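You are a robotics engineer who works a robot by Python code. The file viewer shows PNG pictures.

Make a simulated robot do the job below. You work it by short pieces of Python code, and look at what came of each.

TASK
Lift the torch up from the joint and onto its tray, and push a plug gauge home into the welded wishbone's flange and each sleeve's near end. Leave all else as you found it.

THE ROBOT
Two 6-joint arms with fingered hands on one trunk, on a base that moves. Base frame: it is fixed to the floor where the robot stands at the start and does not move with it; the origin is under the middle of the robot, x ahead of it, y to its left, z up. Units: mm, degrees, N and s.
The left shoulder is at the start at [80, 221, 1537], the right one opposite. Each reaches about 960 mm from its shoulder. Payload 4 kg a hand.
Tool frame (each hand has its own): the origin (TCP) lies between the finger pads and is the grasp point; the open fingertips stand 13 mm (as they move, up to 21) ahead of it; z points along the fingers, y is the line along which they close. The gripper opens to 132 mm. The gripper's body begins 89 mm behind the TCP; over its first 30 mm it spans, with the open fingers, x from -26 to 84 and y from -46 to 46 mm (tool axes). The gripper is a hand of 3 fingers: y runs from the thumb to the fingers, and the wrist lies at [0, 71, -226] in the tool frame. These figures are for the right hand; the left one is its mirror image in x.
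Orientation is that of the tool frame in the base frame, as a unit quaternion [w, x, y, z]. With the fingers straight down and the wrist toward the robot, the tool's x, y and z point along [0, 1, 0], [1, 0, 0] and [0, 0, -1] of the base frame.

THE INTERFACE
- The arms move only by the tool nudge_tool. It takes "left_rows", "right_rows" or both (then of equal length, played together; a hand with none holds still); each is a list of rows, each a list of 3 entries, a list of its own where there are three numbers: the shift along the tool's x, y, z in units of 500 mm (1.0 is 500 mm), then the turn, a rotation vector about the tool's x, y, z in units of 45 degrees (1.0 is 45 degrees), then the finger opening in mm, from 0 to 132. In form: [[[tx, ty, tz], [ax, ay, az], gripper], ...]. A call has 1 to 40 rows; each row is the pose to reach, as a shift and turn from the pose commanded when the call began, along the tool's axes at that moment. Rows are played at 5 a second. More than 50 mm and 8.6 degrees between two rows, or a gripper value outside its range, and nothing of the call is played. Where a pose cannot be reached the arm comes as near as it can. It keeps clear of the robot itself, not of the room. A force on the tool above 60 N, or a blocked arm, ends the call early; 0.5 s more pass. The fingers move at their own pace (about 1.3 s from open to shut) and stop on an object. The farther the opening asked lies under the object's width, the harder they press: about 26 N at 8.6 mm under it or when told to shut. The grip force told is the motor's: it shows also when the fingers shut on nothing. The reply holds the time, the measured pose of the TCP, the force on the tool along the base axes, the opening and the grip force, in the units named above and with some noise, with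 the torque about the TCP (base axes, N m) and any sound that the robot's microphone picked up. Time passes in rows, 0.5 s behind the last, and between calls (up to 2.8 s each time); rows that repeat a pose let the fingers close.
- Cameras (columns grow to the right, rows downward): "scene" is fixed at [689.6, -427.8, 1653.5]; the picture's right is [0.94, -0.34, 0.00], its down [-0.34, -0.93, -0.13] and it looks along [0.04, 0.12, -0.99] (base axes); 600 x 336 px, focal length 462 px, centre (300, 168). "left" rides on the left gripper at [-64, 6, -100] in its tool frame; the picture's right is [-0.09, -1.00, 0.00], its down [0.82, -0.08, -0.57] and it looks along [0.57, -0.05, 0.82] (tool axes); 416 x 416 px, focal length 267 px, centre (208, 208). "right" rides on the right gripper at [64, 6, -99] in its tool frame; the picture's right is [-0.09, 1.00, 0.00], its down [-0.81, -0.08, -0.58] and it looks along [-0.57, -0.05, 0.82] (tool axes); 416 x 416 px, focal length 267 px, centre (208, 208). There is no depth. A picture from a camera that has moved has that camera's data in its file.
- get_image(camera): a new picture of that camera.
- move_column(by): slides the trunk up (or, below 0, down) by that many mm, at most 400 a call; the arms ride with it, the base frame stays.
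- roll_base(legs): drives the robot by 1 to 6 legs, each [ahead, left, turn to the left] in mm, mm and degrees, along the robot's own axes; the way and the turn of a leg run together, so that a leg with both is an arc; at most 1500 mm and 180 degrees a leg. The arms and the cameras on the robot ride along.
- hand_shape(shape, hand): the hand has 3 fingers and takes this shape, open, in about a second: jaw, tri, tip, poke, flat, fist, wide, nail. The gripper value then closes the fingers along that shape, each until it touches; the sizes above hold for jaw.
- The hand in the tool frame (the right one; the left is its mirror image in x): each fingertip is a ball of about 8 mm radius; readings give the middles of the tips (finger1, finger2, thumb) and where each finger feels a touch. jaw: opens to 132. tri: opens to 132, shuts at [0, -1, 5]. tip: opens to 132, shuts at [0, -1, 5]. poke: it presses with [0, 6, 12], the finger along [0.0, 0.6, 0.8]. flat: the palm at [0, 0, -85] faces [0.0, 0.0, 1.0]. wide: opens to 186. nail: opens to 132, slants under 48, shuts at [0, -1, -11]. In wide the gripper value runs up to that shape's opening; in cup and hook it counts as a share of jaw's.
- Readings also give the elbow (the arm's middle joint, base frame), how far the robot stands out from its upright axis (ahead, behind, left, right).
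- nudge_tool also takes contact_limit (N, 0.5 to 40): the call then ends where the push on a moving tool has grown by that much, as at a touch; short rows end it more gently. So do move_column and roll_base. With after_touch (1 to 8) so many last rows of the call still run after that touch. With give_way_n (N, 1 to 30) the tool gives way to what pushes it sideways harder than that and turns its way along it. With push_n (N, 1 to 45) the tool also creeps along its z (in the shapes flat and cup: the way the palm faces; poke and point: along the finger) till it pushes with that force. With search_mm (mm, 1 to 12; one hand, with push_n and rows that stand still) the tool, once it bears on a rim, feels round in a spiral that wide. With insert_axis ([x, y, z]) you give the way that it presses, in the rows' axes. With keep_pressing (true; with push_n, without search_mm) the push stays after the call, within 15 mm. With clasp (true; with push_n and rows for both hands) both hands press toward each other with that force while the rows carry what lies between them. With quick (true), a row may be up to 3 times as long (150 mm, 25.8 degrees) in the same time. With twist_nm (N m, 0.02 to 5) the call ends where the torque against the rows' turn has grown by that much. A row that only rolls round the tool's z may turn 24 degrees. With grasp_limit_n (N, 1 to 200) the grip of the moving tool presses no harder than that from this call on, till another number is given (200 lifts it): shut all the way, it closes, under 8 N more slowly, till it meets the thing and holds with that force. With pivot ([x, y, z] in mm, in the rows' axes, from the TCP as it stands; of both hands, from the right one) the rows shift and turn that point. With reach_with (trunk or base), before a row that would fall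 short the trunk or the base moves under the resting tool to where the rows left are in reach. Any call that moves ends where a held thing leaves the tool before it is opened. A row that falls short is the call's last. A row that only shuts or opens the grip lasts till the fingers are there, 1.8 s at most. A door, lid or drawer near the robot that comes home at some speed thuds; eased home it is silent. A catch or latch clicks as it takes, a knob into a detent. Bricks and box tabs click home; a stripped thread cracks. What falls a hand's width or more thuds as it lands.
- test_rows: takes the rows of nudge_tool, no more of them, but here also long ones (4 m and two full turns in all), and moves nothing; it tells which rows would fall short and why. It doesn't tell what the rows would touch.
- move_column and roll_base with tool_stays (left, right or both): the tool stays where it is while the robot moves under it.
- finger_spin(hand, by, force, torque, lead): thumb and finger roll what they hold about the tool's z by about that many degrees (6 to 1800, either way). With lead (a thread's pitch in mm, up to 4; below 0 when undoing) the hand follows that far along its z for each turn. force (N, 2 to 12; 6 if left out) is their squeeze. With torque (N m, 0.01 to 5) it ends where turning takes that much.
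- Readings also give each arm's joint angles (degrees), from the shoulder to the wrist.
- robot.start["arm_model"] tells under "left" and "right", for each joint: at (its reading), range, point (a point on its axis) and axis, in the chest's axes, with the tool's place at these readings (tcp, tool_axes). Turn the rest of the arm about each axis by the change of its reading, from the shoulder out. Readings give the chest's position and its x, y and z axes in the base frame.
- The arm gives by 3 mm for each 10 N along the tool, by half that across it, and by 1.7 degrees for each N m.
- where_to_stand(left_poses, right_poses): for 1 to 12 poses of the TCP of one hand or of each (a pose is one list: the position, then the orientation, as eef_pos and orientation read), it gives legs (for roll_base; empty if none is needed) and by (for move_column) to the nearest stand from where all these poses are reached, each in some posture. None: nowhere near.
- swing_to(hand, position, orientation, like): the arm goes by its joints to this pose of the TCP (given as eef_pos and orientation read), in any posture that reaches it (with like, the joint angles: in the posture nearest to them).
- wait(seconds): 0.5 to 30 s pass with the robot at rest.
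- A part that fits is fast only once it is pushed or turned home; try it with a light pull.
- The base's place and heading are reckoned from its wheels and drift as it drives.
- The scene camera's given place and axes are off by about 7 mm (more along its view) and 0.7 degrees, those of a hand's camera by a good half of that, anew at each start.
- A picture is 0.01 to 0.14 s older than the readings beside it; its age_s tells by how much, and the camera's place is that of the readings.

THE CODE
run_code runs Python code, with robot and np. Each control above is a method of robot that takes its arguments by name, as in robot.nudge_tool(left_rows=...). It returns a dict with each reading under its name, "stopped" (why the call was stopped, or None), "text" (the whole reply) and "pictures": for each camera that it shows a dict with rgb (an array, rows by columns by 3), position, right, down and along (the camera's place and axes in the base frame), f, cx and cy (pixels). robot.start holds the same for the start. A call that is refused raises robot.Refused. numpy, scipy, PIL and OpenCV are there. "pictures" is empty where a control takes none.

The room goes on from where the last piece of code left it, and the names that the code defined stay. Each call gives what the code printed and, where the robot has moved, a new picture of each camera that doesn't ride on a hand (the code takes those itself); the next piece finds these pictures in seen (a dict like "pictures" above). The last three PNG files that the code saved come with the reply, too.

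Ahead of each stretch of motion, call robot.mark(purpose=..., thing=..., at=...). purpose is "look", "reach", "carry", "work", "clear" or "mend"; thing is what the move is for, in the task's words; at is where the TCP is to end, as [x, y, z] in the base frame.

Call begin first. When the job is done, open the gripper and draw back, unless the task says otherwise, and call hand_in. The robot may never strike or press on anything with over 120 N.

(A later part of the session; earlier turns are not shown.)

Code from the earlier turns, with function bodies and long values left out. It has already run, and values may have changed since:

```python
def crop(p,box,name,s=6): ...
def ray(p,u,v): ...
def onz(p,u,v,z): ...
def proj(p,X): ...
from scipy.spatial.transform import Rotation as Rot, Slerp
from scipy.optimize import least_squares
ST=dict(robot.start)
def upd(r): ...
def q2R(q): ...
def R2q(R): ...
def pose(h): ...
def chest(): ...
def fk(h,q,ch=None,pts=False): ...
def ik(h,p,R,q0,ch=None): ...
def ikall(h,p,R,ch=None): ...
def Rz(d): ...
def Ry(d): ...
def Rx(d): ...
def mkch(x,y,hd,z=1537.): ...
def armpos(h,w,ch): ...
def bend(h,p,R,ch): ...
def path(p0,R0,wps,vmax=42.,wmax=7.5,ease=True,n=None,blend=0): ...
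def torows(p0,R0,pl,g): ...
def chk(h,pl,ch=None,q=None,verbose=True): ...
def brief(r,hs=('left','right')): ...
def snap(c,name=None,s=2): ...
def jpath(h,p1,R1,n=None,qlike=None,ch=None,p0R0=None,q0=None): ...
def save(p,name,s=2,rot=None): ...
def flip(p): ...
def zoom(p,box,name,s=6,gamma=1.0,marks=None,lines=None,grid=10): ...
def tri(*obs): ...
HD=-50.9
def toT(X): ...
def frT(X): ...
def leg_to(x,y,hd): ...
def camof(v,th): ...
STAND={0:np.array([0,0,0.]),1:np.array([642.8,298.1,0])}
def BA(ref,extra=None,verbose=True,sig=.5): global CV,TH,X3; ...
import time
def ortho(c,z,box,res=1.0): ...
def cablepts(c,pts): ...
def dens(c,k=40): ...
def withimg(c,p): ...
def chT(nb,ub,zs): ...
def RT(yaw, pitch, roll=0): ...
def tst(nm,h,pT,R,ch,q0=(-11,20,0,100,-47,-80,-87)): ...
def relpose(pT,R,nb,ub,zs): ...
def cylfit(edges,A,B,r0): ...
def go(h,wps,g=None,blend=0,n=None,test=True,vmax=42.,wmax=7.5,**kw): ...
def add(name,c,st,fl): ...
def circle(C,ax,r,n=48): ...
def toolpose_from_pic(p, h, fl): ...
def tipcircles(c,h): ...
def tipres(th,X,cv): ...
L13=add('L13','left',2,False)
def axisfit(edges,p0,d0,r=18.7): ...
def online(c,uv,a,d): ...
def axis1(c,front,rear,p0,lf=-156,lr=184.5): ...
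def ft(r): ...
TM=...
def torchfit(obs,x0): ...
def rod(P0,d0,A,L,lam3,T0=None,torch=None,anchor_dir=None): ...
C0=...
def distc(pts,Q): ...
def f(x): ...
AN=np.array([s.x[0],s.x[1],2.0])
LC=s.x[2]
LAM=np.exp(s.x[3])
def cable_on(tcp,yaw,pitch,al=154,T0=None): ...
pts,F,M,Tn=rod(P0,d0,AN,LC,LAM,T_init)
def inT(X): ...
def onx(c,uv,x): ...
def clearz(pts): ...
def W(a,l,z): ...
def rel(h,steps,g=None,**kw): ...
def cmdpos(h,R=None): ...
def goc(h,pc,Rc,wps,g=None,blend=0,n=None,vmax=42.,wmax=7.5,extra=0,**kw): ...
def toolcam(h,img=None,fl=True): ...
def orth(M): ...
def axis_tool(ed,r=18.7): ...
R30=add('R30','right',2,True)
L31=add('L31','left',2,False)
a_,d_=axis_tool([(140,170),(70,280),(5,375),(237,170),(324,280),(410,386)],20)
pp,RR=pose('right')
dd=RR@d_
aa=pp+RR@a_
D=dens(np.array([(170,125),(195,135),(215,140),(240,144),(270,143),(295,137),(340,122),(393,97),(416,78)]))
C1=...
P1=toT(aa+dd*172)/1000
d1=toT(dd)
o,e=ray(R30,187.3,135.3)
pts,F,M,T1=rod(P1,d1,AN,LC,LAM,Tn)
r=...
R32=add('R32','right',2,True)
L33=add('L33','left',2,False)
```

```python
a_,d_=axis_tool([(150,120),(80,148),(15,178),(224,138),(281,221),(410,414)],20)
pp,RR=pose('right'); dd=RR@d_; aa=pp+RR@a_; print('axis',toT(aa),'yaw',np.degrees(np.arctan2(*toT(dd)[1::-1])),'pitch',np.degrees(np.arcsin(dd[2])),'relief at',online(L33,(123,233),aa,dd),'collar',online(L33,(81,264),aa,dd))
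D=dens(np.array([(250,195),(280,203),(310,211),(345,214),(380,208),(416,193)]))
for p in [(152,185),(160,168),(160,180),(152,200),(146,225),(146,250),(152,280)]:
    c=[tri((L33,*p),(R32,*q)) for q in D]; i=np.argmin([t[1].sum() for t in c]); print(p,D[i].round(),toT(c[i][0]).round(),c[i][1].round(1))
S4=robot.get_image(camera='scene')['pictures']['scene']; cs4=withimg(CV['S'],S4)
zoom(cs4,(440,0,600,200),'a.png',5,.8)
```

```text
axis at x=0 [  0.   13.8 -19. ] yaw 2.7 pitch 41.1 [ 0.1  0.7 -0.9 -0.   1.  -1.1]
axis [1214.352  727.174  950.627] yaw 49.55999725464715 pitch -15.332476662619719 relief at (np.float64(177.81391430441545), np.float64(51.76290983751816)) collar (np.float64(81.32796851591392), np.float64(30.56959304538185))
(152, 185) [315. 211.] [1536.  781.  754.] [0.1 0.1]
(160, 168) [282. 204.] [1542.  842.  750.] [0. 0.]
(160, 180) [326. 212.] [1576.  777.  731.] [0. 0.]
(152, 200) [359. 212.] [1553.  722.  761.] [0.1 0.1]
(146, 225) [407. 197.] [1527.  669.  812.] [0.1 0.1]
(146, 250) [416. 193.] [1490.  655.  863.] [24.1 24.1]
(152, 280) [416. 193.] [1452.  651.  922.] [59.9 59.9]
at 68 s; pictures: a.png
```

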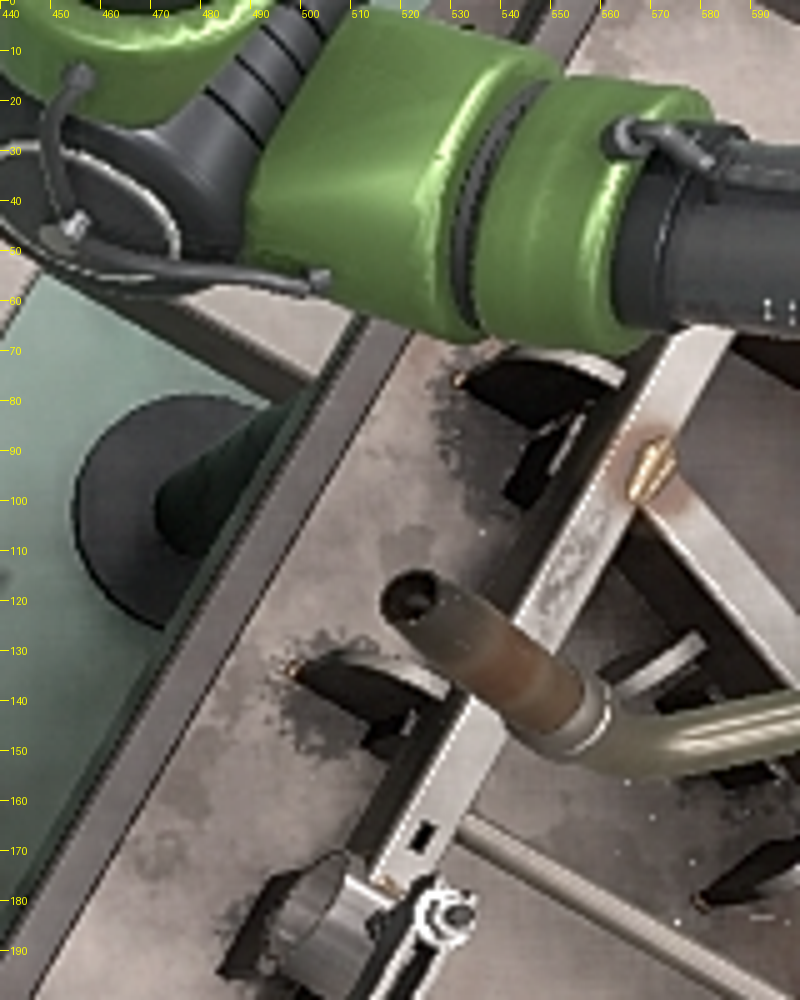

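```python
def torchfit2(obs,edges,x0,r=20):
    def g(x): return frT(x[:3]),Rz(HD)@Rz(x[3])@Ry(x[4])@Rx(x[5])
    def f(x):
        o,R=g(x); out=[proj(c,o+R@np.array(TM[k]))-uv for k,c,uv in obs]
        for c,u_,v_ in edges:
            oo,e=ray(c,u_,v_); n=np.cross(R[:,0],e); out.append([(abs((oo-o)@n)/np.linalg.norm(n)-r)*.7])
        return np.concatenate(out)
    s=least_squares(f,x0); print('front',s.x[:3].round(1),'yaw,pitch(rear down +),roll',s.x[3:].round(1),s.fun.round(1)); return g(s.x)
To,TR=torchfit2([('relief',L33,(123,233)),('collar',L33,(81,264)),('tip',cs4,(521,120.5)),('bend',cs4,(568,150))],[(R32,150,120),(R32,15,178),(R32,224,138),(R32,410,414)],[1110,600,970,48,6,0])
for k in TM: X=To+TR@np.array(TM[k]); print(k,toT(X).round(),'tool',(RR.T@(X-pp)).round())
print('dir tool',RR.T@TR[:,0])
zoom(R32,(0,0,416,416),'right.png',2,.9,grid=20,lines=[circle(To+TR[:,0]*a,TR[:,0],rr) for a,rr in((205,22),(237,22),(150,20),(120,20))])
```

```text
front [1114.8  617.6  981. ] yaw,pitch(rear down +),roll [44.   6.8 52.3] [ 0.1 -2.5  0.4 -0.2 -0.1  0.2 -1.8 -0.5 -1.2 -0.3 -0.9 -1.1]
front [1115.  618.  981.] tool [ 120.   10. -110.]
relief [1356.  851.  941.] tool [-166.   -1.   69.]
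collar [1284.  781.  953.] tool [-80.   3.  15.]
tip [ 955.  533. 1067.] tool [ 242.   72. -257.]
bend [1053.  562.  994.] tool [ 190.   16. -157.]
screwF [1136.  618.  991.] tool [ 102.   -4. -114.]
screw [1257.  735.  971.] tool [-42.  -9. -24.]
trig [1168.  650.  955.] tool [ 76.  -7. -63.]
dir tool [-0.847 -0.032  0.531]
at 68 s; pictures: right.png
```

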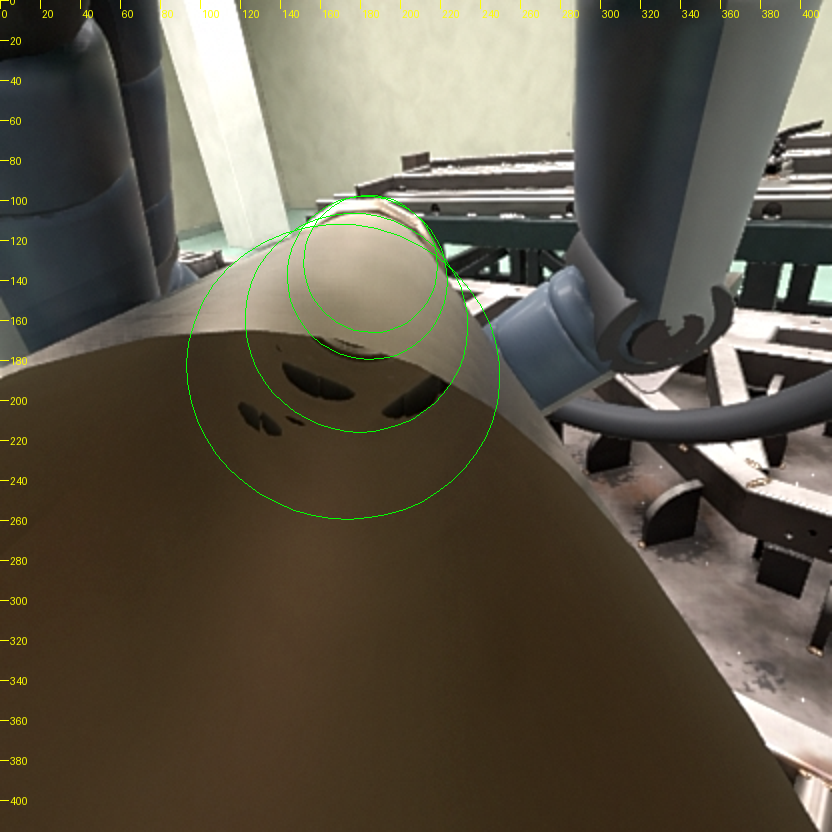

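```python
robot.mark(purpose='carry',thing='torch',at=frT([1440,80,760]).round().tolist())
r=upd(robot.move_column(by=230)); brief(r,('right',)); print(toT(pose('right')[0]),r['right_fingertips']); ft(r)
R34=add('R34','right',2,True); L35=add('L35','left',2,False)
zoom(R34,(0,0,416,416),'right.png',2,.9,grid=20); zoom(L35,(0,60,300,416),'a.png',3,.8,grid=20)
```

```text
t 71.7 stopped: None
right [1339.3, -498.5, 1161.6] [0.219, 0.061, 0.973, 0.041] F [1.3, 0.4, -15.6] T [0.24, 0.39, 0.29] w 1.7 26.1 q [0.6, 13.4, 0.0, 118.4, -9.5, -91.8, -128.7]
base [1110.6, 84.9, -50.7] chest [1116.2, 76.3, 1531.4]
  > right_touch: [[10.1, 22.4, -26.1], [-12.3, 12.5, -5.6], [-3.5, -8.4, -18.0]]
[1231.523  724.967 1161.6  ] [[11.7, 3.9, 0.9], [-11.8, 7.7, 3.3], [0.1, -0.3, 1.1]]
T-frame F [  0.509   1.261 -15.6  ] T [-0.151  0.432  0.29 ] | tool F [ 5.459 -1.135 14.633] T [-0.284  0.441 -0.137]
pic 34 right [1238.8 -488.8 1224.5] [ 0.862 -0.088 -0.5  ]
pic 35 left [1704.1  -76.1 1461.4] [-0.047 -0.892 -0.45 ]
at 72 s; pictures: scene, right.png, a.png
```

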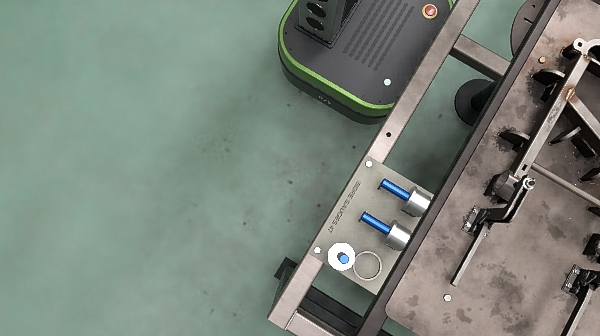

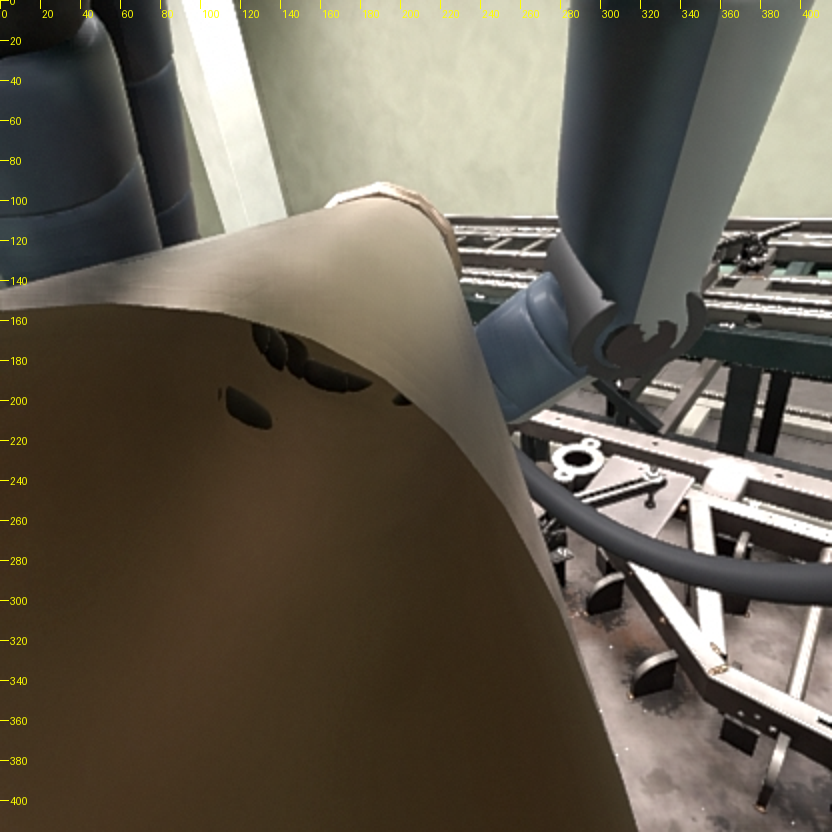

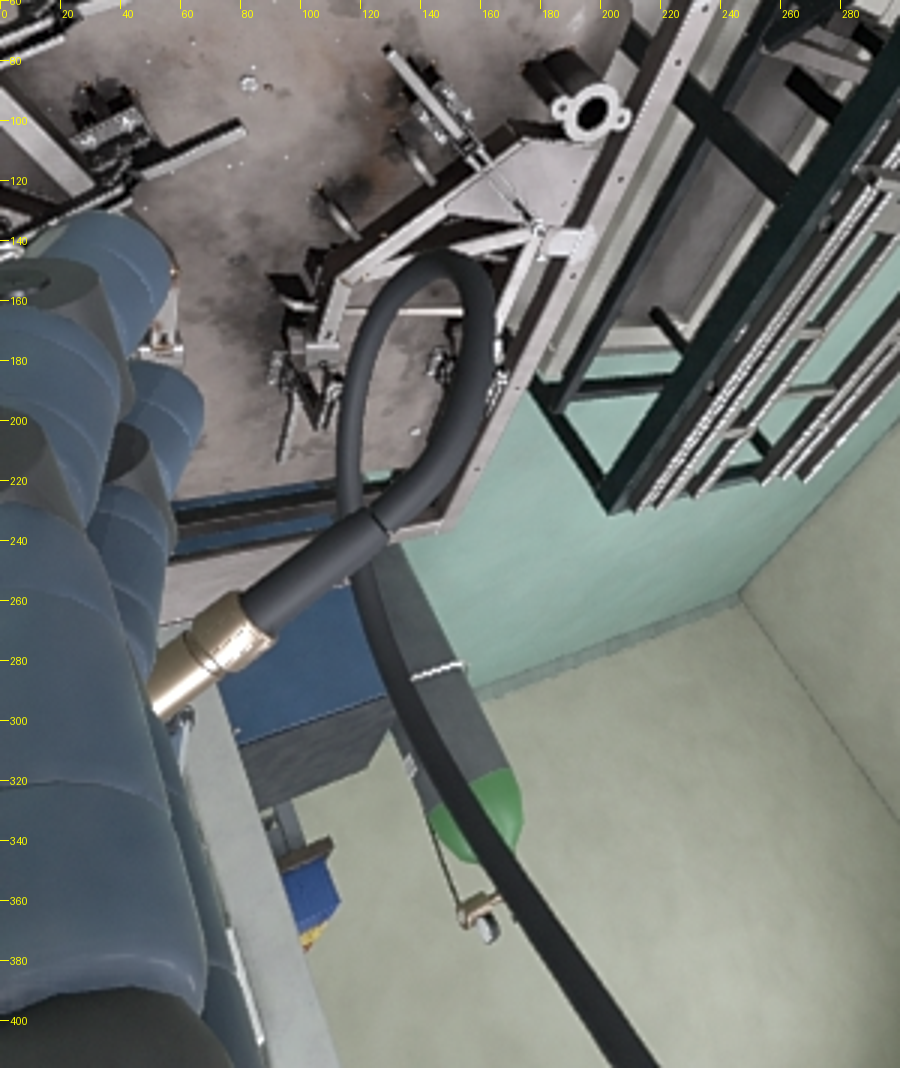

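```python
To,TR=torchfit2([('relief',L35,(125.5,233)),('collar',L35,(83,266))],[(R34,150,108),(R34,10,142),(R34,232,150),(R34,318,414)],[1115,617,1210,44,6,60])
D=dens(np.array([(258,228),(285,255),(315,276),(350,288),(385,292),(416,291)]))
C3=[]
for p in [(156,195),(160,170),(156,155),(145,148),(132,155),(122,175),(117,200)]:
    c=[tri((L35,*p),(R34,*q)) for q in D]; i=np.argmin([t[1].sum() for t in c]); print(p,D[i].round(),toT(c[i][0]).round(),c[i][1].round(1))
NK=22
def Exp(v): return Rot.from_rotvec(v).as_matrix()
def resample(pts,n):
    s=np.r_[0,np.cumsum(np.linalg.norm(np.diff(pts,axis=0),axis=1))]; from scipy.interpolate import CubicSpline
    return CubicSpline(s,pts)(np.linspace(0,s[-1],n+1)),s[-1]
def frames(pts,R0):
    Rs=[];R=R0
    for t in np.diff(pts,axis=0):
        t=t/np.linalg.norm(t); c=np.cross(R[:,0],t); s_=np.linalg.norm(c); R=Exp(c/max(s_,1e-9)*np.arctan2(s_,R[:,0]@t))@R; Rs.append(R)
    return np.array(Rs)
def ksolve(P0,R0,Rs,A,L,lam,Q,tw=1.,top=None,floor=.655,iters=60):
    l=L/NK; k=lam/l*np.ones(NK); k[0]*=2; Kd=np.array([tw,1,1]); KA=3000.
    def grad(Rs,full=False):
        prev=np.concatenate([R0[None],Rs[:-1]])
        ph=Rot.from_matrix(np.einsum('nji,nkj,nkl->nil',Q,prev,Rs)).as_rotvec()
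        tau=np.einsum('nij,nj->ni',Rs,ph*Kd)*k[:,None]
        t=Rs[:,:,0]; pts=P0+l*np.cumsum(t,0)
        f=np.zeros((NK,3)); f[:,2]=l; f[-1,2]=l/2; f[-1]+=KA*(pts[-1]-A); pen=np.minimum(pts[:,2]-floor,0); f[:,2]+=60*pen
        Fs=np.cumsum(f[::-1],0)[::-1]
        g=tau.copy(); g[:-1]-=tau[1:]; g+=l*np.cross(t,Fs)
        E=.5*(k[:,None]*Kd*ph**2).sum()+l*pts[:-1,2].sum()+l/2*pts[-1,2]+KA/2*((pts[-1]-A)**2).sum()+30*(pen**2).sum()
        if top is not None:
            pt=Rot.from_matrix(Rs[-1]@top.T).as_rotvec(); g[-1]+=k[-1]*pt; E+=.5*k[-1]*pt@pt
        if full: return np.vstack([P0,pts]),-Fs[0]-[0,0,l/2],tau[0],E
        return E,g.ravel()
    damp=.02
    E,g=grad(Rs)
    for it in range(iters):
        if np.abs(g).max()<2e-5: break
        H=np.zeros((3*NK,3*NK)); h=1e-5; EX=[Exp(h*e) for e in np.eye(3)]
        for i in range(NK):
            for j in range(3):
                R2=Rs.copy(); R2[i]=EX[j]@Rs[i]; H[3*i+j]=(grad(R2)[1]-g)/h
        H=(H+H.T)/2; w_,V=np.linalg.eigh(H)
        for tr_ in range(12):
            dx=-V@((V.T@g)/(np.abs(w_)+damp)); R2=Exp(dx.reshape(-1,3))@Rs; E2,g2=grad(R2)
            if E2<E+1e-9: Rs,E,g=R2,E2,g2; damp=max(damp/3,1e-4); break
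            damp*=4
        else: break
    pts,F,M,E=grad(Rs,True); return pts,F,M,Rs,E
RI=Rz(48); PI=np.array([1.525,1.151,.741])
base,Lb=resample(np.vstack([PI,PI+.03*RI[:,0],C0,[1.40,.762,2.0]]),NK); Rb=frames(base,RI)
Qv=Rot.from_matrix(np.einsum('nji,njk->nik',np.concatenate([RI[None],Rb[:-1]]),Rb)).as_rotvec(); print(Lb,np.degrees(np.linalg.norm(Qv,axis=1)).round())
t=time.time(); out=ksolve(PI,RI,Rb,base[-1],Lb,.0076,Exp(Qv)); print(time.time()-t,np.linalg.norm(distc(out[0],C0),axis=1)*1000,out[1],out[2])
```

```text
front [1107.6  622.2 1212.3] yaw,pitch(rear down +),roll [40.1  6.9 60. ] [-0.1  0.4 -0.1 -0.7 -0.2  0.  -0.1 -0. ]
(156, 195) [416. 291.] [1632.  623.  852.] [40.6 40.6]
(160, 170) [416. 291.] [1737.  619.  727.] [19.5 19.5]
(156, 155) [406. 291.] [1756.  638.  671.] [0. 0.]
(145, 148) [258. 228.] [1506.  873.  934.] [0.1 0.1]
(132, 155) [303. 268.] [1521.  791.  863.] [0. 0.]
(122, 175) [339. 284.] [1500.  724.  878.] [0. 0.]
(117, 200) [395. 292.] [1486.  654.  918.] [0. 0.]
1.6824528745565743 [18. 36. 35. 23. 36. 21. 13.  8. 10.  8.  3.  3.  4.  2.  1.  1.  1.  0.  0.  0.  1.  1.]
0.25639891624450684 [ 15.259  37.406  56.186 103.457 121.516 115.902  97.133  78.847  61.498  49.791  40.153] [-0.103 -0.087 -0.243] [-0.002  0.029 -0.029]
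at 72 s; pictures: none, as the robot has not moved
```

```python
def RTor(y,p,r): return Rz(y)@Ry(p)@Rx(r)
# roll in state B from the nozzle seen in the scene picture
o,e=ray(CV['S'],556.5,133); fB=np.array([1177.5,692.7,912.4])-174*(RTor(56.6,34.6,0)[:,0])
print([(r_,np.linalg.norm(proj(CV['S'],frT(fB+RTor(56.6,34.6,r_)@TM['tip']))-[556.5,133]).round()) for r_ in (-20,0,20,40,60)])
cases=[('A',PI,(48,0,0),C0,None,None),
('B',np.array([1.255,.811,.815]),(56.6,34.6,20),C1,L31,[(150,235),(170,285),(200,345),(235,412)]),
('C',np.array([1.356,.851,.941]),(44,6.8,52),np.array([(1542,842,750),(1553,722,761),(1527,669,812)])/1000,L33,[(140,218),(152,195),(160,168),(146,225),(146,250),(152,280),(175,335),(213,412)]),
('D',np.array([1.364,.838,1.172]),(40.1,6.9,70),np.array([(1521,791,863),(1500,724,878),(1486,654,918)])/1000,L35,[(145,215),(156,195),(160,170),(145,148),(122,175),(117,200),(120,250),(135,290),(170,350),(212,412)])]
WARM={}
def model(x):
    lam=np.exp(x[0]); Q=Exp(Qv*np.interp(np.arange(NK),[0,4,10,NK],[x[1],x[2],x[3],x[3]])[:,None]); A=np.array([x[4],x[5],2.0]); return lam,Q,A,x[6],np.exp(x[7])
def resid(x,top,show=False):
    lam,Q,A,L,tw=model(x); out=[]; prev=None
    for nm,P0,(y,p,r_),C,c,uv in cases:
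        if nm=='D': r_=x[8]
        if nm=='B': r_=x[9]
        R0=RTor(y,p,r_); Rs=WARM.get((nm,top),Rb if prev is None else prev)
        pts,F,M,Rs,E=ksolve(P0,R0,Rs,A,L,lam,Q,tw,Rb[-1] if top else None); WARM[(nm,top)]=Rs; prev=Rs
        e3=distc(pts,C)*1000; out.append(e3.ravel()/10)
        if c is not None:
            U=np.array([proj(c,frT(q*1000)) for q in pts[:17]]); e2=distc(U,np.array(uv,float)); out.append(e2.ravel()/4)
        if show: print(nm,'3D',np.linalg.norm(e3,axis=1).round(),'px',None if c is None else np.linalg.norm(e2,axis=1).round(),'F',F,'M(torch axes)',R0.T@M)
    return np.r_[np.concatenate(out),x[7],(x[8]-70)/20,(x[9]-20)/20]
FIT={}
for top in (False,True):
    t=time.time(); x0=np.array([np.log(.0076),.5,.5,.5,1.39,.76,1.68,0,70,20])
    s=least_squares(resid,x0,args=(top,),x_scale=[.3,.3,.3,.3,.03,.03,.02,.3,15,15],diff_step=None,max_nfev=14,jac=lambda x,top:(lambda f0:np.array([(resid(x+np.eye(10)[i]*h,top)-f0)/h for i,h in enumerate([.02,.02,.02,.02,.002,.002,.002,.03,1.5,1.5])]).T)(resid(x,top)))
    FIT[top]=s.x; print(top,s.x,s.cost,time.time()-t); resid(s.x,top,True)
```

```text
[(-20, np.float64(58.0)), (0, np.float64(38.0)), (20, np.float64(14.0)), (40, np.float64(14.0)), (60, np.float64(42.0))]
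False [-4.449  0.425  0.796  1.281  1.424  0.734  1.685 -0.518 46.608 40.969] 48.43003601709287 55.97643494606018
A 3D [ 4.  9. 12. 22. 22. 17. 10.  6.  4.  6. 11.] px None F [-0.157 -0.119 -0.238] M(torch axes) [ 0.005  0.019 -0.054]
B 3D [39. 25. 15. 10. 10. 13. 26.] px [2. 1. 2. 6.] F [-0.072  0.032 -0.252] M(torch axes) [-0.011  0.01  -0.019]
C 3D [ 7. 22. 23.] px [5. 1. 1. 7. 7. 6. 4. 3.] F [-0.061  0.082 -0.382] M(torch axes) [ 0.007  0.03  -0.04 ]
D 3D [23.  7.  9.] px [ 3.  3.  1.  2.  1.  2.  2.  2.  5. 11.] F [-0.021  0.127 -0.558] M(torch axes) [ 0.03   0.046 -0.035]
True [-4.29   0.445  0.909  1.313  1.422  0.728  1.696 -0.454 50.009 34.796] 40.24443396621594 97.44931817054749
A 3D [ 3.  7. 12. 19. 19. 16. 10.  7.  5.  8. 16.] px None F [-0.159 -0.131 -0.236] M(torch axes) [ 0.006  0.019 -0.054]
B 3D [38. 24. 13.  8.  6. 12. 18.] px [1. 3. 4. 6.] F [-0.062  0.036 -0.277] M(torch axes) [-0.006  0.015 -0.016]
C 3D [ 5. 20. 22.] px [5. 1. 2. 6. 6. 5. 5. 5.] F [-0.055  0.087 -0.407] M(torch axes) [ 0.009  0.034 -0.04 ]
D 3D [21.  8.  9.] px [3. 2. 0. 1. 2. 2. 1. 1. 2. 6.] F [-0.017  0.14  -0.598] M(torch axes) [ 0.034  0.046 -0.036]
at 72 s; pictures: none, as the robot has not moved
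```

```python
def simpath(top,steps,fric=.03):
    lam,Q,A,L,tw=model(FIT[top]); Rs=WARM[('D',top)]; roll=55.
    for (n,u,z),yaw,pitch in steps:
        for it in range(40):
            R0=RTor(yaw,pitch,roll); P0=np.array([n,u,z])/1000+.175*R0[:,0]+[0,0,.028]
            pts,F,M,Rs,E=ksolve(P0,R0,Rs,A,L,lam,Q,tw,Rb[-1] if top else None)
            m=M@R0[:,0]-.025*np.cos(np.radians(roll))
            if abs(m)<=fric: break
            roll+=np.sign(m)*5
        i=np.argmin(pts[:,2]); hand=np.array([n-40,u+30,z+120])/1000
        print((n,u,z),yaw,'roll',roll,'F',F.round(2),'M',(R0.T@M).round(3),'low',(pts[i]*1000).round(),'rise',(pts[np.argmin(abs(pts[i:,2]-z/1000-.1))+i]*1000).round(),'hand %.0f'%(1000*np.linalg.norm(dens(pts[4:],5)-hand,axis=1).min()))
    return pts
steps=[((1231,725,1161),42,7),((1240,650,1161),42,7),((1245,570,1161),42,7),((1250,490,1161),42,7),((1255,400,1161),42,7),((1260,280,1161),42,7),((1330,180,1120),28,5),((1400,90,1050),14,3),((1430,85,900),10,0),((1440,83,800),10,0),((1440,83,725),10,0)]
for top in (False,True): print(top); pts=simpath(top,steps); print((pts[:10]*1000).round())
```

```text
False
(1231, 725, 1161) 42 roll 55.0 F [-0.02  0.12 -0.55] M [ 0.025  0.039 -0.041] low [1499.  761.  872.] rise [1438.  609. 1244.] hand 282
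(1240, 650, 1161) 42 roll 55.0 F [-0.02  0.15 -0.55] M [ 0.026  0.04  -0.038] low [1504.  694.  872.] rise [1435.  574. 1251.] hand 253
(1245, 570, 1161) 42 roll 55.0 F [-0.01  0.18 -0.56] M [ 0.027  0.041 -0.036] low [1503.  619.  874.] rise [1426.  538. 1260.] hand 227
(1250, 490, 1161) 42 roll 55.0 F [ 0.03  0.21 -0.56] M [ 0.028  0.036 -0.035] low [1485.  541.  879.] rise [1387.  515. 1268.] hand 177
(1255, 400, 1161) 42 roll 55.0 F [ 0.14  0.13 -0.53] M [ 0.032  0.006 -0.047] low [1400.  502.  880.] rise [1282.  610. 1258.] hand 189
(1260, 280, 1161) 42 roll 55.0 F [ 0.13  0.08 -0.48] M [ 0.04  -0.008 -0.052] low [1390.  477.  878.] rise [1306.  663. 1246.] hand 361
(1330, 180, 1120) 28 roll 90.0 F [ 0.05  0.09 -0.44] M [ 0.03  -0.028 -0.054] low [1532.  392.  862.] rise [1388.  656. 1239.] hand 445
(1400, 90, 1050) 14 roll 135.0 F [-0.02  0.12 -0.4 ] M [ 0.011 -0.052 -0.048] low [1627.  348.  853.] rise [1473.  603. 1170.] hand 460
(1430, 85, 900) 10 roll 165.0 F [-0.07  0.14 -0.32] M [ 0.004 -0.062 -0.039] low [1707.  326.  800.] rise [1583.  530.  968.] hand 440
(1440, 83, 800) 10 roll 185.0 F [-0.1   0.15 -0.27] M [ 0.002 -0.062 -0.031] low [1723.  352.  765.] rise [1633.  501.  904.] hand 431
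(1440, 83, 725) 10 roll 195.0 F [-0.12  0.17 -0.22] M [ 0.005 -0.055 -0.032] low [1737.  284.  734.] rise [1673.  460.  844.] hand 424
[[1612.  113.  753.]
 [1681.  146.  746.]
 [1724.  209.  735.]
 [1737.  284.  734.]
 [1730.  359.  746.]
 [1704.  419.  787.]
 [1673.  460.  844.]
 [1644.  490.  908.]
 [1617.  515.  975.]
 [1591.  540. 1042.]]
True
(1231, 725, 1161) 42 roll 55.0 F [-0.02  0.13 -0.59] M [ 0.03   0.041 -0.04 ] low [1504.  766.  872.] rise [1446.  603. 1241.] hand 291
(1240, 650, 1161) 42 roll 55.0 F [-0.02  0.17 -0.6 ] M [ 0.031  0.043 -0.037] low [1510.  698.  872.] rise [1445.  568. 1248.] hand 264
(1245, 570, 1161) 42 roll 55.0 F [-0.01  0.2  -0.61] M [ 0.032  0.045 -0.035] low [1513.  622.  875.] rise [1442.  531. 1258.] hand 243
(1250, 490, 1161) 42 roll 55.0 F [-0.01  0.23 -0.62] M [ 0.033  0.046 -0.033] low [1513.  543.  880.] rise [1434.  498. 1270.] hand 224
(1255, 400, 1161) 42 roll 55.0 F [ 0.05  0.25 -0.62] M [ 0.033  0.036 -0.035] low [1482.  449.  890.] rise [1377.  479. 1279.] hand 166
(1260, 280, 1161) 42 roll 55.0 F [ 0.16  0.17 -0.53] M [ 0.039 -0.001 -0.047] low [1394.  400.  893.] rise [1292.  572. 1261.] hand 258
(1330, 180, 1120) 28 roll 90.0 F [ 0.09  0.14 -0.44] M [ 0.03  -0.031 -0.052] low [1523.  363.  861.] rise [1364.  615. 1241.] hand 393
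(1400, 90, 1050) 14 roll 135.0 F [ 0.01  0.17 -0.38] M [ 0.011 -0.056 -0.047] low [1615.  334.  848.] rise [1448.  582. 1167.] hand 449
(1430, 85, 900) 10 roll 165.0 F [-0.05  0.18 -0.28] M [ 0.003 -0.066 -0.041] low [1697.  322.  793.] rise [1530.  550. 1023.] hand 431
(1440, 83, 800) 10 roll 185.0 F [-0.09  0.2  -0.2 ] M [ 0.001 -0.068 -0.035] low [1708.  352.  756.] rise [1604.  498.  891.] hand 422
(1440, 83, 725) 10 roll 195.0 F [-0.11  0.22 -0.12] M [ 0.005 -0.063 -0.039] low [1727.  288.  728.] rise [1642.  463.  827.] hand 413
[[1612.  113.  753.]
 [1681.  148.  746.]
 [1722.  212.  734.]
 [1727.  288.  728.]
 [1709.  363.  733.]
 [1674.  421.  771.]
 [1642.  463.  827.]
 [1615.  496.  891.]
 [1593.  526.  958.]
 [1569.  551. 1027.]]
at 72 s; pictures: none, as the robot has not moved
```

```python
steps=[((1231,725,1161),42,7),((1215,630,1161),30,7),((1200,525,1161),18,7),((1205,450,1161),18,7),((1212,380,1161),18,7),((1218,300,1161),18,7),((1224,220,1161),18,7),((1230,150,1161),18,7),((1236,90,1161),18,7),((1330,90,1080),8,5),((1430,90,900),0,0),((1440,95,800),-5,0),((1440,95,725),-5,0)]
for top in (False,True): print(top); pts=simpath(top,steps); print((pts[:8]*1000).round())
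for p,yaw,pt,ro,st in [((1200,525,1161),18,26,5,(634,915,1531)),((1430,90,900),0,28,0,(660,470,1280)),((1440,90,735),-5,30,0,(660,470,1200)),((1440,90,735),-5,30,0,(634,470,1200))]:
    tst('x','right',p,RT(yaw,pt,ro),chT(*st),q0=ST['right_joint angles'])
```

```text
False
(1231, 725, 1161) 42 roll 55.0 F [-0.02  0.12 -0.55] M [ 0.025  0.039 -0.041] low [1499.  761.  872.] rise [1438.  609. 1244.] hand 282
(1215, 630, 1161) 30 roll 55.0 F [ 0.02  0.18 -0.56] M [ 0.027  0.041 -0.036] low [1482.  623.  873.] rise [1393.  548. 1258.] hand 242
(1200, 525, 1161) 18 roll 55.0 F [ 0.15  0.09 -0.53] M [ 0.031  0.014 -0.045] low [1376.  534.  878.] rise [1268.  648. 1255.] hand 143
(1205, 450, 1161) 18 roll 55.0 F [ 0.14  0.05 -0.5 ] M [ 0.035  0.004 -0.05 ] low [1372.  516.  876.] rise [1290.  685. 1247.] hand 242
(1212, 380, 1161) 18 roll 55.0 F [ 0.12  0.05 -0.48] M [ 0.039  0.001 -0.052] low [1383.  485.  877.] rise [1315.  683. 1243.] hand 309
(1218, 300, 1161) 18 roll 55.0 F [ 0.1   0.07 -0.46] M [ 0.044  0.001 -0.052] low [1397.  442.  880.] rise [1341.  665. 1241.] hand 371
(1224, 220, 1161) 18 roll 80.0 F [ 0.08  0.07 -0.46] M [ 0.034 -0.02  -0.054] low [1419.  430.  881.] rise [1363.  663. 1240.] hand 447
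(1230, 150, 1161) 18 roll 100.0 F [ 0.06  0.08 -0.47] M [ 0.025 -0.037 -0.05 ] low [1440.  405.  889.] rise [1381.  653. 1240.] hand 484
(1236, 90, 1161) 18 roll 110.0 F [ 0.05  0.1  -0.47] M [ 0.021 -0.043 -0.047] low [1455.  372.  898.] rise [1394.  634. 1241.] hand 486
(1330, 90, 1080) 8 roll 130.0 F [-0.01  0.13 -0.41] M [ 0.013 -0.048 -0.05 ] low [1579.  312.  864.] rise [1454.  593. 1171.] hand 468
(1430, 90, 900) 0 roll 165.0 F [-0.1   0.17 -0.29] M [ 0.005 -0.059 -0.049] low [1723.  292.  807.] rise [1605.  498.  979.] hand 428
(1440, 95, 800) -5 roll 185.0 F [-0.14  0.2  -0.23] M [ 0.003 -0.058 -0.048] low [1751.  300.  782.] rise [1663.  449.  924.] hand 414
(1440, 95, 725) -5 roll 200.0 F [-0.16  0.22 -0.19] M [ 0.002 -0.055 -0.045] low [1741.  153.  744.] rise [1737.  360.  813.] hand 408
[[1614.   80.  753.]
 [1689.   98.  749.]
 [1741.  153.  744.]
 [1762.  227.  752.]
 [1761.  301.  770.]
 [1737.  360.  813.]
 [1705.  402.  869.]
 [1672.  435.  930.]]
True
(1231, 725, 1161) 42 roll 55.0 F [-0.02  0.13 -0.59] M [ 0.03   0.041 -0.04 ] low [1504.  766.  872.] rise [1446.  603. 1241.] hand 291
(1215, 630, 1161) 30 roll 55.0 F [ 0.01  0.19 -0.61] M [ 0.032  0.047 -0.035] low [1495.  626.  873.] rise [1415.  538. 1257.] hand 265
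(1200, 525, 1161) 18 roll 55.0 F [ 0.14  0.18 -0.6 ] M [ 0.034  0.03  -0.037] low [1413.  487.  884.] rise [1295.  551. 1267.] hand 136
(1205, 450, 1161) 18 roll 55.0 F [ 0.17  0.14 -0.56] M [ 0.036  0.014 -0.043] low [1382.  455.  887.] rise [1276.  598. 1260.] hand 158
(1212, 380, 1161) 18 roll 55.0 F [ 0.16  0.12 -0.53] M [ 0.04   0.006 -0.047] low [1376.  426.  888.] rise [1288.  616. 1253.] hand 231
(1218, 300, 1161) 18 roll 60.0 F [ 0.15  0.13 -0.49] M [ 0.042 -0.003 -0.05 ] low [1379.  399.  888.] rise [1309.  619. 1248.] hand 310
(1224, 220, 1161) 18 roll 80.0 F [ 0.13  0.12 -0.47] M [ 0.034 -0.023 -0.051] low [1396.  392.  885.] rise [1330.  624. 1244.] hand 393
(1230, 150, 1161) 18 roll 100.0 F [ 0.11  0.12 -0.48] M [ 0.025 -0.041 -0.047] low [1417.  379.  889.] rise [1348.  623. 1242.] hand 459
(1236, 90, 1161) 18 roll 115.0 F [ 0.1   0.13 -0.48] M [ 0.018 -0.053 -0.042] low [1436.  356.  897.] rise [1364.  615. 1241.] hand 484
(1330, 90, 1080) 8 roll 130.0 F [ 0.03  0.17 -0.4 ] M [ 0.013 -0.052 -0.049] low [1566.  299.  859.] rise [1427.  573. 1168.] hand 459
(1430, 90, 900) 0 roll 165.0 F [-0.08  0.22 -0.24] M [ 0.004 -0.063 -0.053] low [1713.  288.  800.] rise [1552.  524. 1032.] hand 411
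(1440, 95, 800) -5 roll 185.0 F [-0.13  0.25 -0.14] M [ 0.002 -0.064 -0.056] low [1735.  301.  771.] rise [1637.  452.  908.] hand 398
(1440, 95, 725) -5 roll 200.0 F [-0.16  0.28 -0.07] M [ 0.002 -0.064 -0.057] low [1738.  158.  743.] rise [1676.  412.  847.] hand 395
[[1614.   80.  753.]
 [1689.   99.  749.]
 [1738.  158.  743.]
 [1751.  234.  744.]
 [1739.  309.  753.]
 [1708.  368.  792.]
 [1676.  412.  847.]
 [1649.  448.  910.]]
x          [  22.   13.    0.  118.  -13.  -90. -124.] err 0 elbow [ 826.  650. 1175.]
x          [  9.  37.   0.  74. -36. -80. -92.] err 0 elbow [ 996.  211. 1007.]
x          [  8.  37.   0.  61. -41. -71. -77.] err 0 elbow [993. 216. 923.]
x          [  7.  42.   0.  51. -42. -68. -74.] err 0 elbow [993. 214. 950.]
at 72 s; pictures: none, as the robot has not moved
```

```python
T=frT([634,470,0]); leg=leg_to(T[0],T[1],-50.7); print(leg)
r=upd(robot.roll_base(legs=[leg],contact_limit=7)); brief(r,('right',)); print(toT(pose('right')[0]),r['right_fingertips'],toT([*r['robot x, y, heading'][:2],0])); ft(r)
STAND[3]=np.array([*r['robot x, y, heading'][:2],0])
R36=add('R36','right',3,True); L37=add('L37','left',3,False)
zoom(R36,(0,0,416,416),'right.png',2,.9,grid=20); zoom(L37,(0,0,416,416),'a.png',2.5,.8,grid=20)
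```

```text
[-2.0970197141823967, -445.41690940642695, 0.0]
t 81.3 stopped: None
right [986.0, -783.7, 1162.2] [0.216, 0.057, 0.974, 0.041] F [1.2, 1.8, -15.0] T [0.27, 0.66, 0.63] w 1.1 25.9 q [0.5, 13.6, 0.0, 118.4, -9.4, -92.1, -129.4]
base [753.1, -203.7, -50.4] chest [761.9, -209.6, 1532.3]
  > right_touch: [[9.7, 22.7, -27.1], [-12.9, 14.2, -7.0], [-3.3, -8.3, -16.6]]
[1230.034  270.921 1162.2  ] [[11.7, 3.9, 0.9], [-11.8, 7.7, 3.3], [0.1, -0.3, 1.1]] [633.043 455.972   0.   ]
T-frame F [ -0.64    2.066 -15.   ] T [-0.342  0.626  0.63 ] | tool F [ 5.391  0.327 14.16 ] T [-0.42   0.744 -0.418]
pic 36 right [ 884.  -776.  1227.1] [ 0.859 -0.08  -0.506]
pic 37 left [1350.4 -363.7 1461.5] [-0.047 -0.892 -0.45 ]
at 82 s; pictures: scene, right.png, a.png
```

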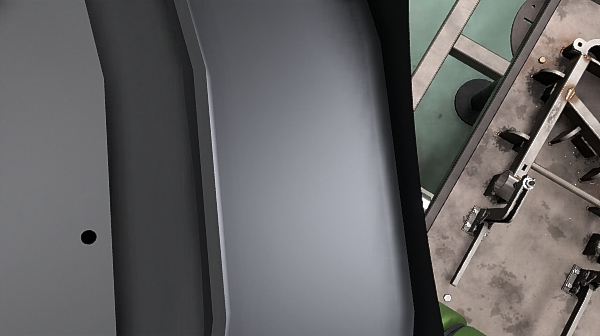

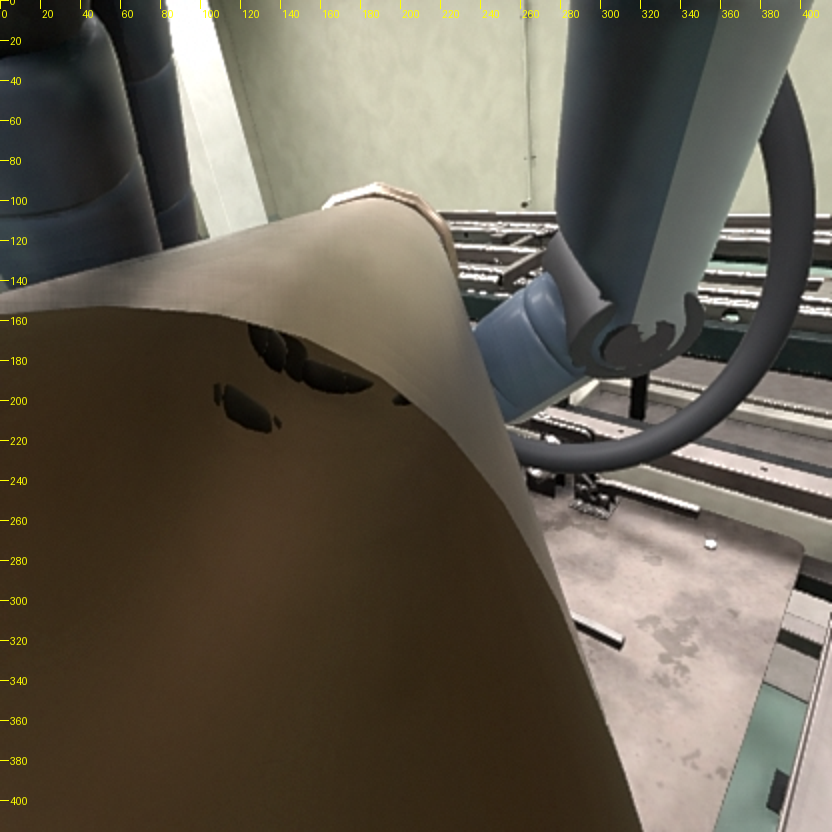

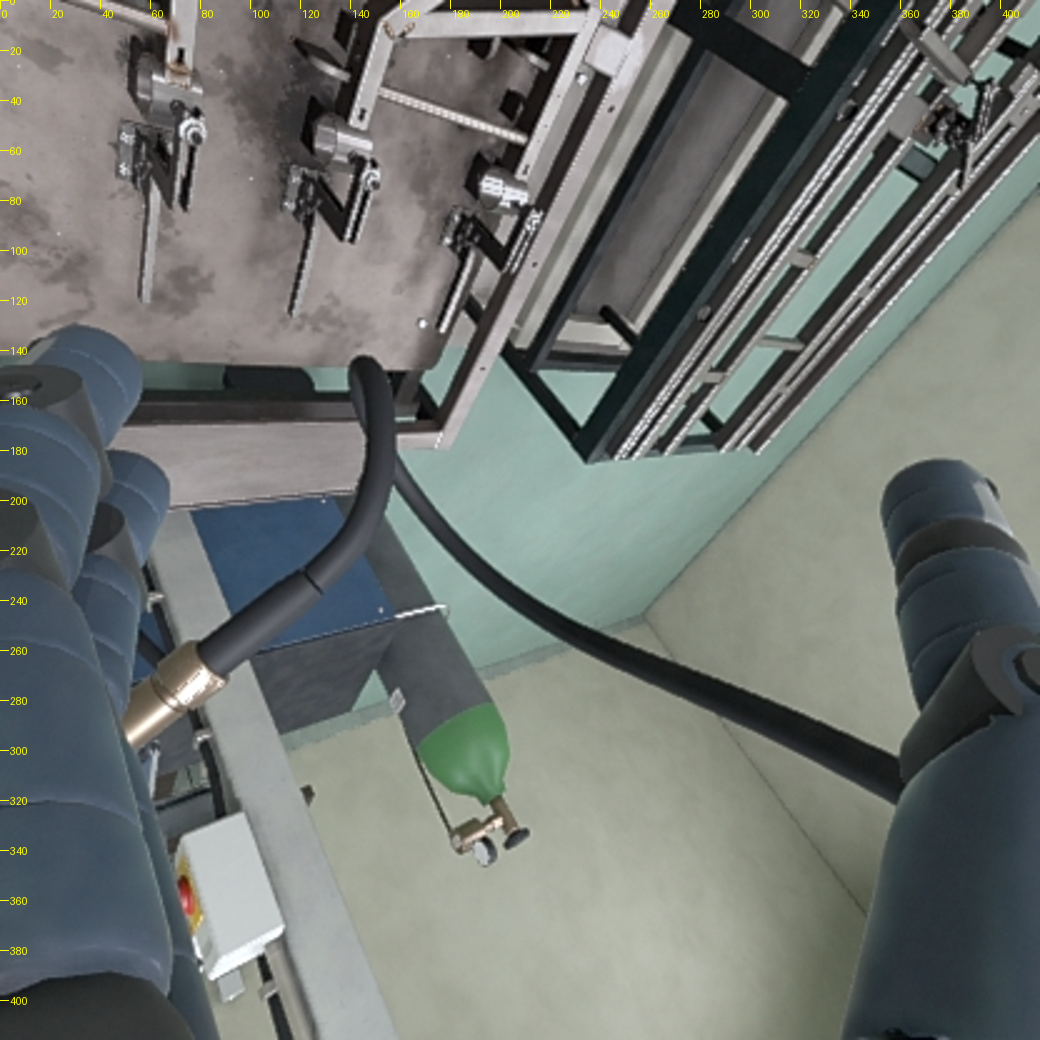

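```python
To,TR=torchfit2([('relief',L37,(125,233)),('collar',L37,(83,266))],[(R36,150,108),(R36,10,143),(R36,231,150),(R36,318,414)],[1107,170,1210,41,6,60])
ToE,TRE=To,TR
def tT(v): return toT(v)
KN=[0,2,4,7,11,NK-1]
ST_={
'A':dict(front=np.array([1298,900,738.]),ypr=(48,0,0),C=C0,im=[],ft=None),
'S1':dict(front=np.array([1399,1016,768.])-154*RTor(48,2.3,0)[:,0],ypr=(48,2.3,0),C=None,im=[(L13,[(270,82),(288,80),(297,95),(288,140),(272,190),(264,240),(270,310),(303,412)])],ft=((1399,1016,766),toT([-.3,.4,-14]),toT([.05,.02,-.10]),1)),
'B':dict(front=fB,ypr=(56.6,34.6,30),C=C1,im=[(L31,[(150,235),(170,285),(200,345),(235,412)])],ft=((1176.4,692.8,891.7),[.55,.84,-14],[-.016,.091,.14],.5)),
'C':dict(front=np.array([1114.8,617.6,981]),ypr=(44,6.8,52),C=np.array([(1542,842,750),(1553,722,761),(1527,669,812)])/1000,im=[(L33,[(140,218),(152,195),(160,168),(146,225),(146,250),(152,280),(175,335),(213,412)])],ft=((1228.7,724.4,932.3),[-.29,.75,-14.6],[-.176,.259,.24],.5)),
'D':dict(front=np.array([1107.6,622.2,1212.3]),ypr=(40.1,6.9,None),C=np.array([(1521,791,863),(1500,724,878),(1486,654,918)])/1000,im=[(L35,[(145,215),(156,195),(160,170),(145,148),(122,175),(117,200),(120,250),(135,290),(170,350),(212,412)])],ft=((1231.5,725,1161.6),[.51,1.26,-15.6],[-.151,.432,.29],1)),
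'E':dict(front=toT(To),ypr=(float(np.degrees(np.arctan2(*toT(TR[:,0])[1::-1]))),float(-np.degrees(np.arcsin(TR[2,0]))),None),C=None,im=[(L37,[(140,215),(152,190),(152,160),(146,147),(146,170),(165,200),(200,235),(250,264),(310,292),(358,312)]),(R36,[(262,226),(295,229),(335,217),(370,187),(392,140),(396,95),(387,50)])],ft=((1230,271,1162.2),[-.64,2.07,-15],[-.342,.626,.63],1))}
def model2(x):
    q=Qv.copy()
    q[:,1]+=np.interp(np.arange(NK),KN,x[10:16]); q[:,2]+=np.interp(np.arange(NK),KN,x[16:22])
    return dict(lam=np.exp(x[0]),tw=np.exp(x[1]),w=np.exp(x[2]),A=np.array([x[3],x[4],2.]),L=x[5],W=x[6],xc=x[7],yc=x[8],roll=x[9],Q=Exp(q),top=Exp(x[22:25])@Rb[-1])
def wrench(m,front,R0,F,M,about):
    P0=(front+338*R0[:,0])/1000; c=(front+R0@np.array([m['xc'],m['yc'],0]))/1000; a=np.array(about)/1000; G=np.array([0,0,-m['W']])
    return m['w']*F+G,m['w']*(M+np.cross(P0-a,F))+np.cross(c-a,G)
def resid2(x,top,show=False):
    m=model2(x); out=[]; prev=None
    for nm,s_ in ST_.items():
        y,p,r_=s_['ypr']; R0=RTor(y,p,m['roll'] if r_ is None else r_); P0=(s_['front']+338*R0[:,0])/1000
        key=('m2',nm,top); Rs=WARM.get(key,WARM.get((nm,top),prev))
        pts,F,M,Rs,E=ksolve(P0,R0,Rs,m['A'],m['L'],m['lam'],m['Q'],m['tw'],m['top'] if top else None); WARM[key]=Rs; prev=Rs; txt=nm
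        if s_['C'] is not None:
            e3=distc(pts,s_['C'])*1000; out.append(e3.ravel()/10); txt+=' 3D %s'%np.linalg.norm(e3,axis=1).round()
        for c,uv in s_['im']:
            Pp=[frT(q*1000) for q in pts[:18]]; U=np.array([proj(c,q) for q in Pp if (q-c['position'])@c['along']>30]); e2=distc(U,np.array(uv,float)); out.append(e2.ravel()/5); txt+=' px %s'%np.linalg.norm(e2,axis=1).round()
        if s_['ft'] is not None:
            ab,Fm,Tm,wt=s_['ft']; Fp,Tp=wrench(m,s_['front'],R0,F,M,ab); out+= [wt*(Fp-Fm)/.5,wt*(Tp-Tm)/.04]; txt+=' dF %s dT %s'%((Fp-Fm).round(1),(Tp-Tm).round(2))
        if show: print(txt)
    return np.r_[np.concatenate(out),x[1]/.7,(x[9]-60)/20,x[8]/8,x[10:22]/.2,x[22:25]/.3]
HS=np.r_[.02,.03,.02,.002,.002,.002,.1,1,1,1.5,[.01]*12,[.02]*3]
def runfit(top,x0,nf=12):
    t=time.time()
    s=least_squares(resid2,x0,args=(top,),x_scale=HS*15,max_nfev=nf,jac=lambda x,top:(lambda f0:np.array([(resid2(x+np.eye(len(x))[i]*h,top)-f0)/h for i,h in enumerate(HS)]).T)(resid2(x,top)))
    print(top,s.x.round(3),s.cost,time.time()-t); resid2(s.x,top,True); return s.x
X2={True:runfit(True,np.r_[np.log(.02),0,np.log(4),1.422,.73,1.69,12.8,140,4,60,np.zeros(15)],9)}
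```

```text
front [1108.5  166.3 1214.7] yaw,pitch(rear down +),roll [40.8  7.1 60. ] [ 0.1  0.2 -0.3 -0.4 -0.2  0.1 -0.2  0. ]
True [ -3.716  -0.021   1.592   1.415   0.742   1.714  11.596 115.406  18.474  64.084  -0.1    -0.081  -0.046   0.019  -0.048   0.003   0.158   0.033   0.011
  -0.048  -0.047   0.118   0.244  -0.041   0.124] 55.5307152874246 70.80721855163574
A 3D [ 4.  8. 14. 14. 15. 12.  3.  3.  6.  4.  4.]
S1 px [2. 1. 3. 4. 2. 2. 5. 3.] dF [ 0.  -0.3  0.5] dT [-0.08  0.04 -0.01]
B 3D [40. 27. 21. 18. 15.  7.  4.] px [2. 1. 1. 0.] dF [-0.8 -0.4  0.1] dT [ 0.05 -0.05  0.  ]
C 3D [18. 16.  6.] px [3. 1. 5. 2. 2. 0. 2. 1.] dF [0.2 0.  0.2] dT [-0.02  0.03 -0.02]
D 3D [37. 17.  5.] px [1. 2. 2. 6. 4. 2. 1. 2. 2. 4.] dF [-0.5 -0.1  0.2] dT [0.06 0.01 0.01]
E px [1. 1. 1. 1. 4. 1. 2. 0. 1. 5.] px [2. 4. 6. 4. 1. 4. 7.] dF [ 0.  -0.7 -0.8] dT [0.09 0.01 0.  ]
at 82 s; pictures: none, as the robot has not moved
```

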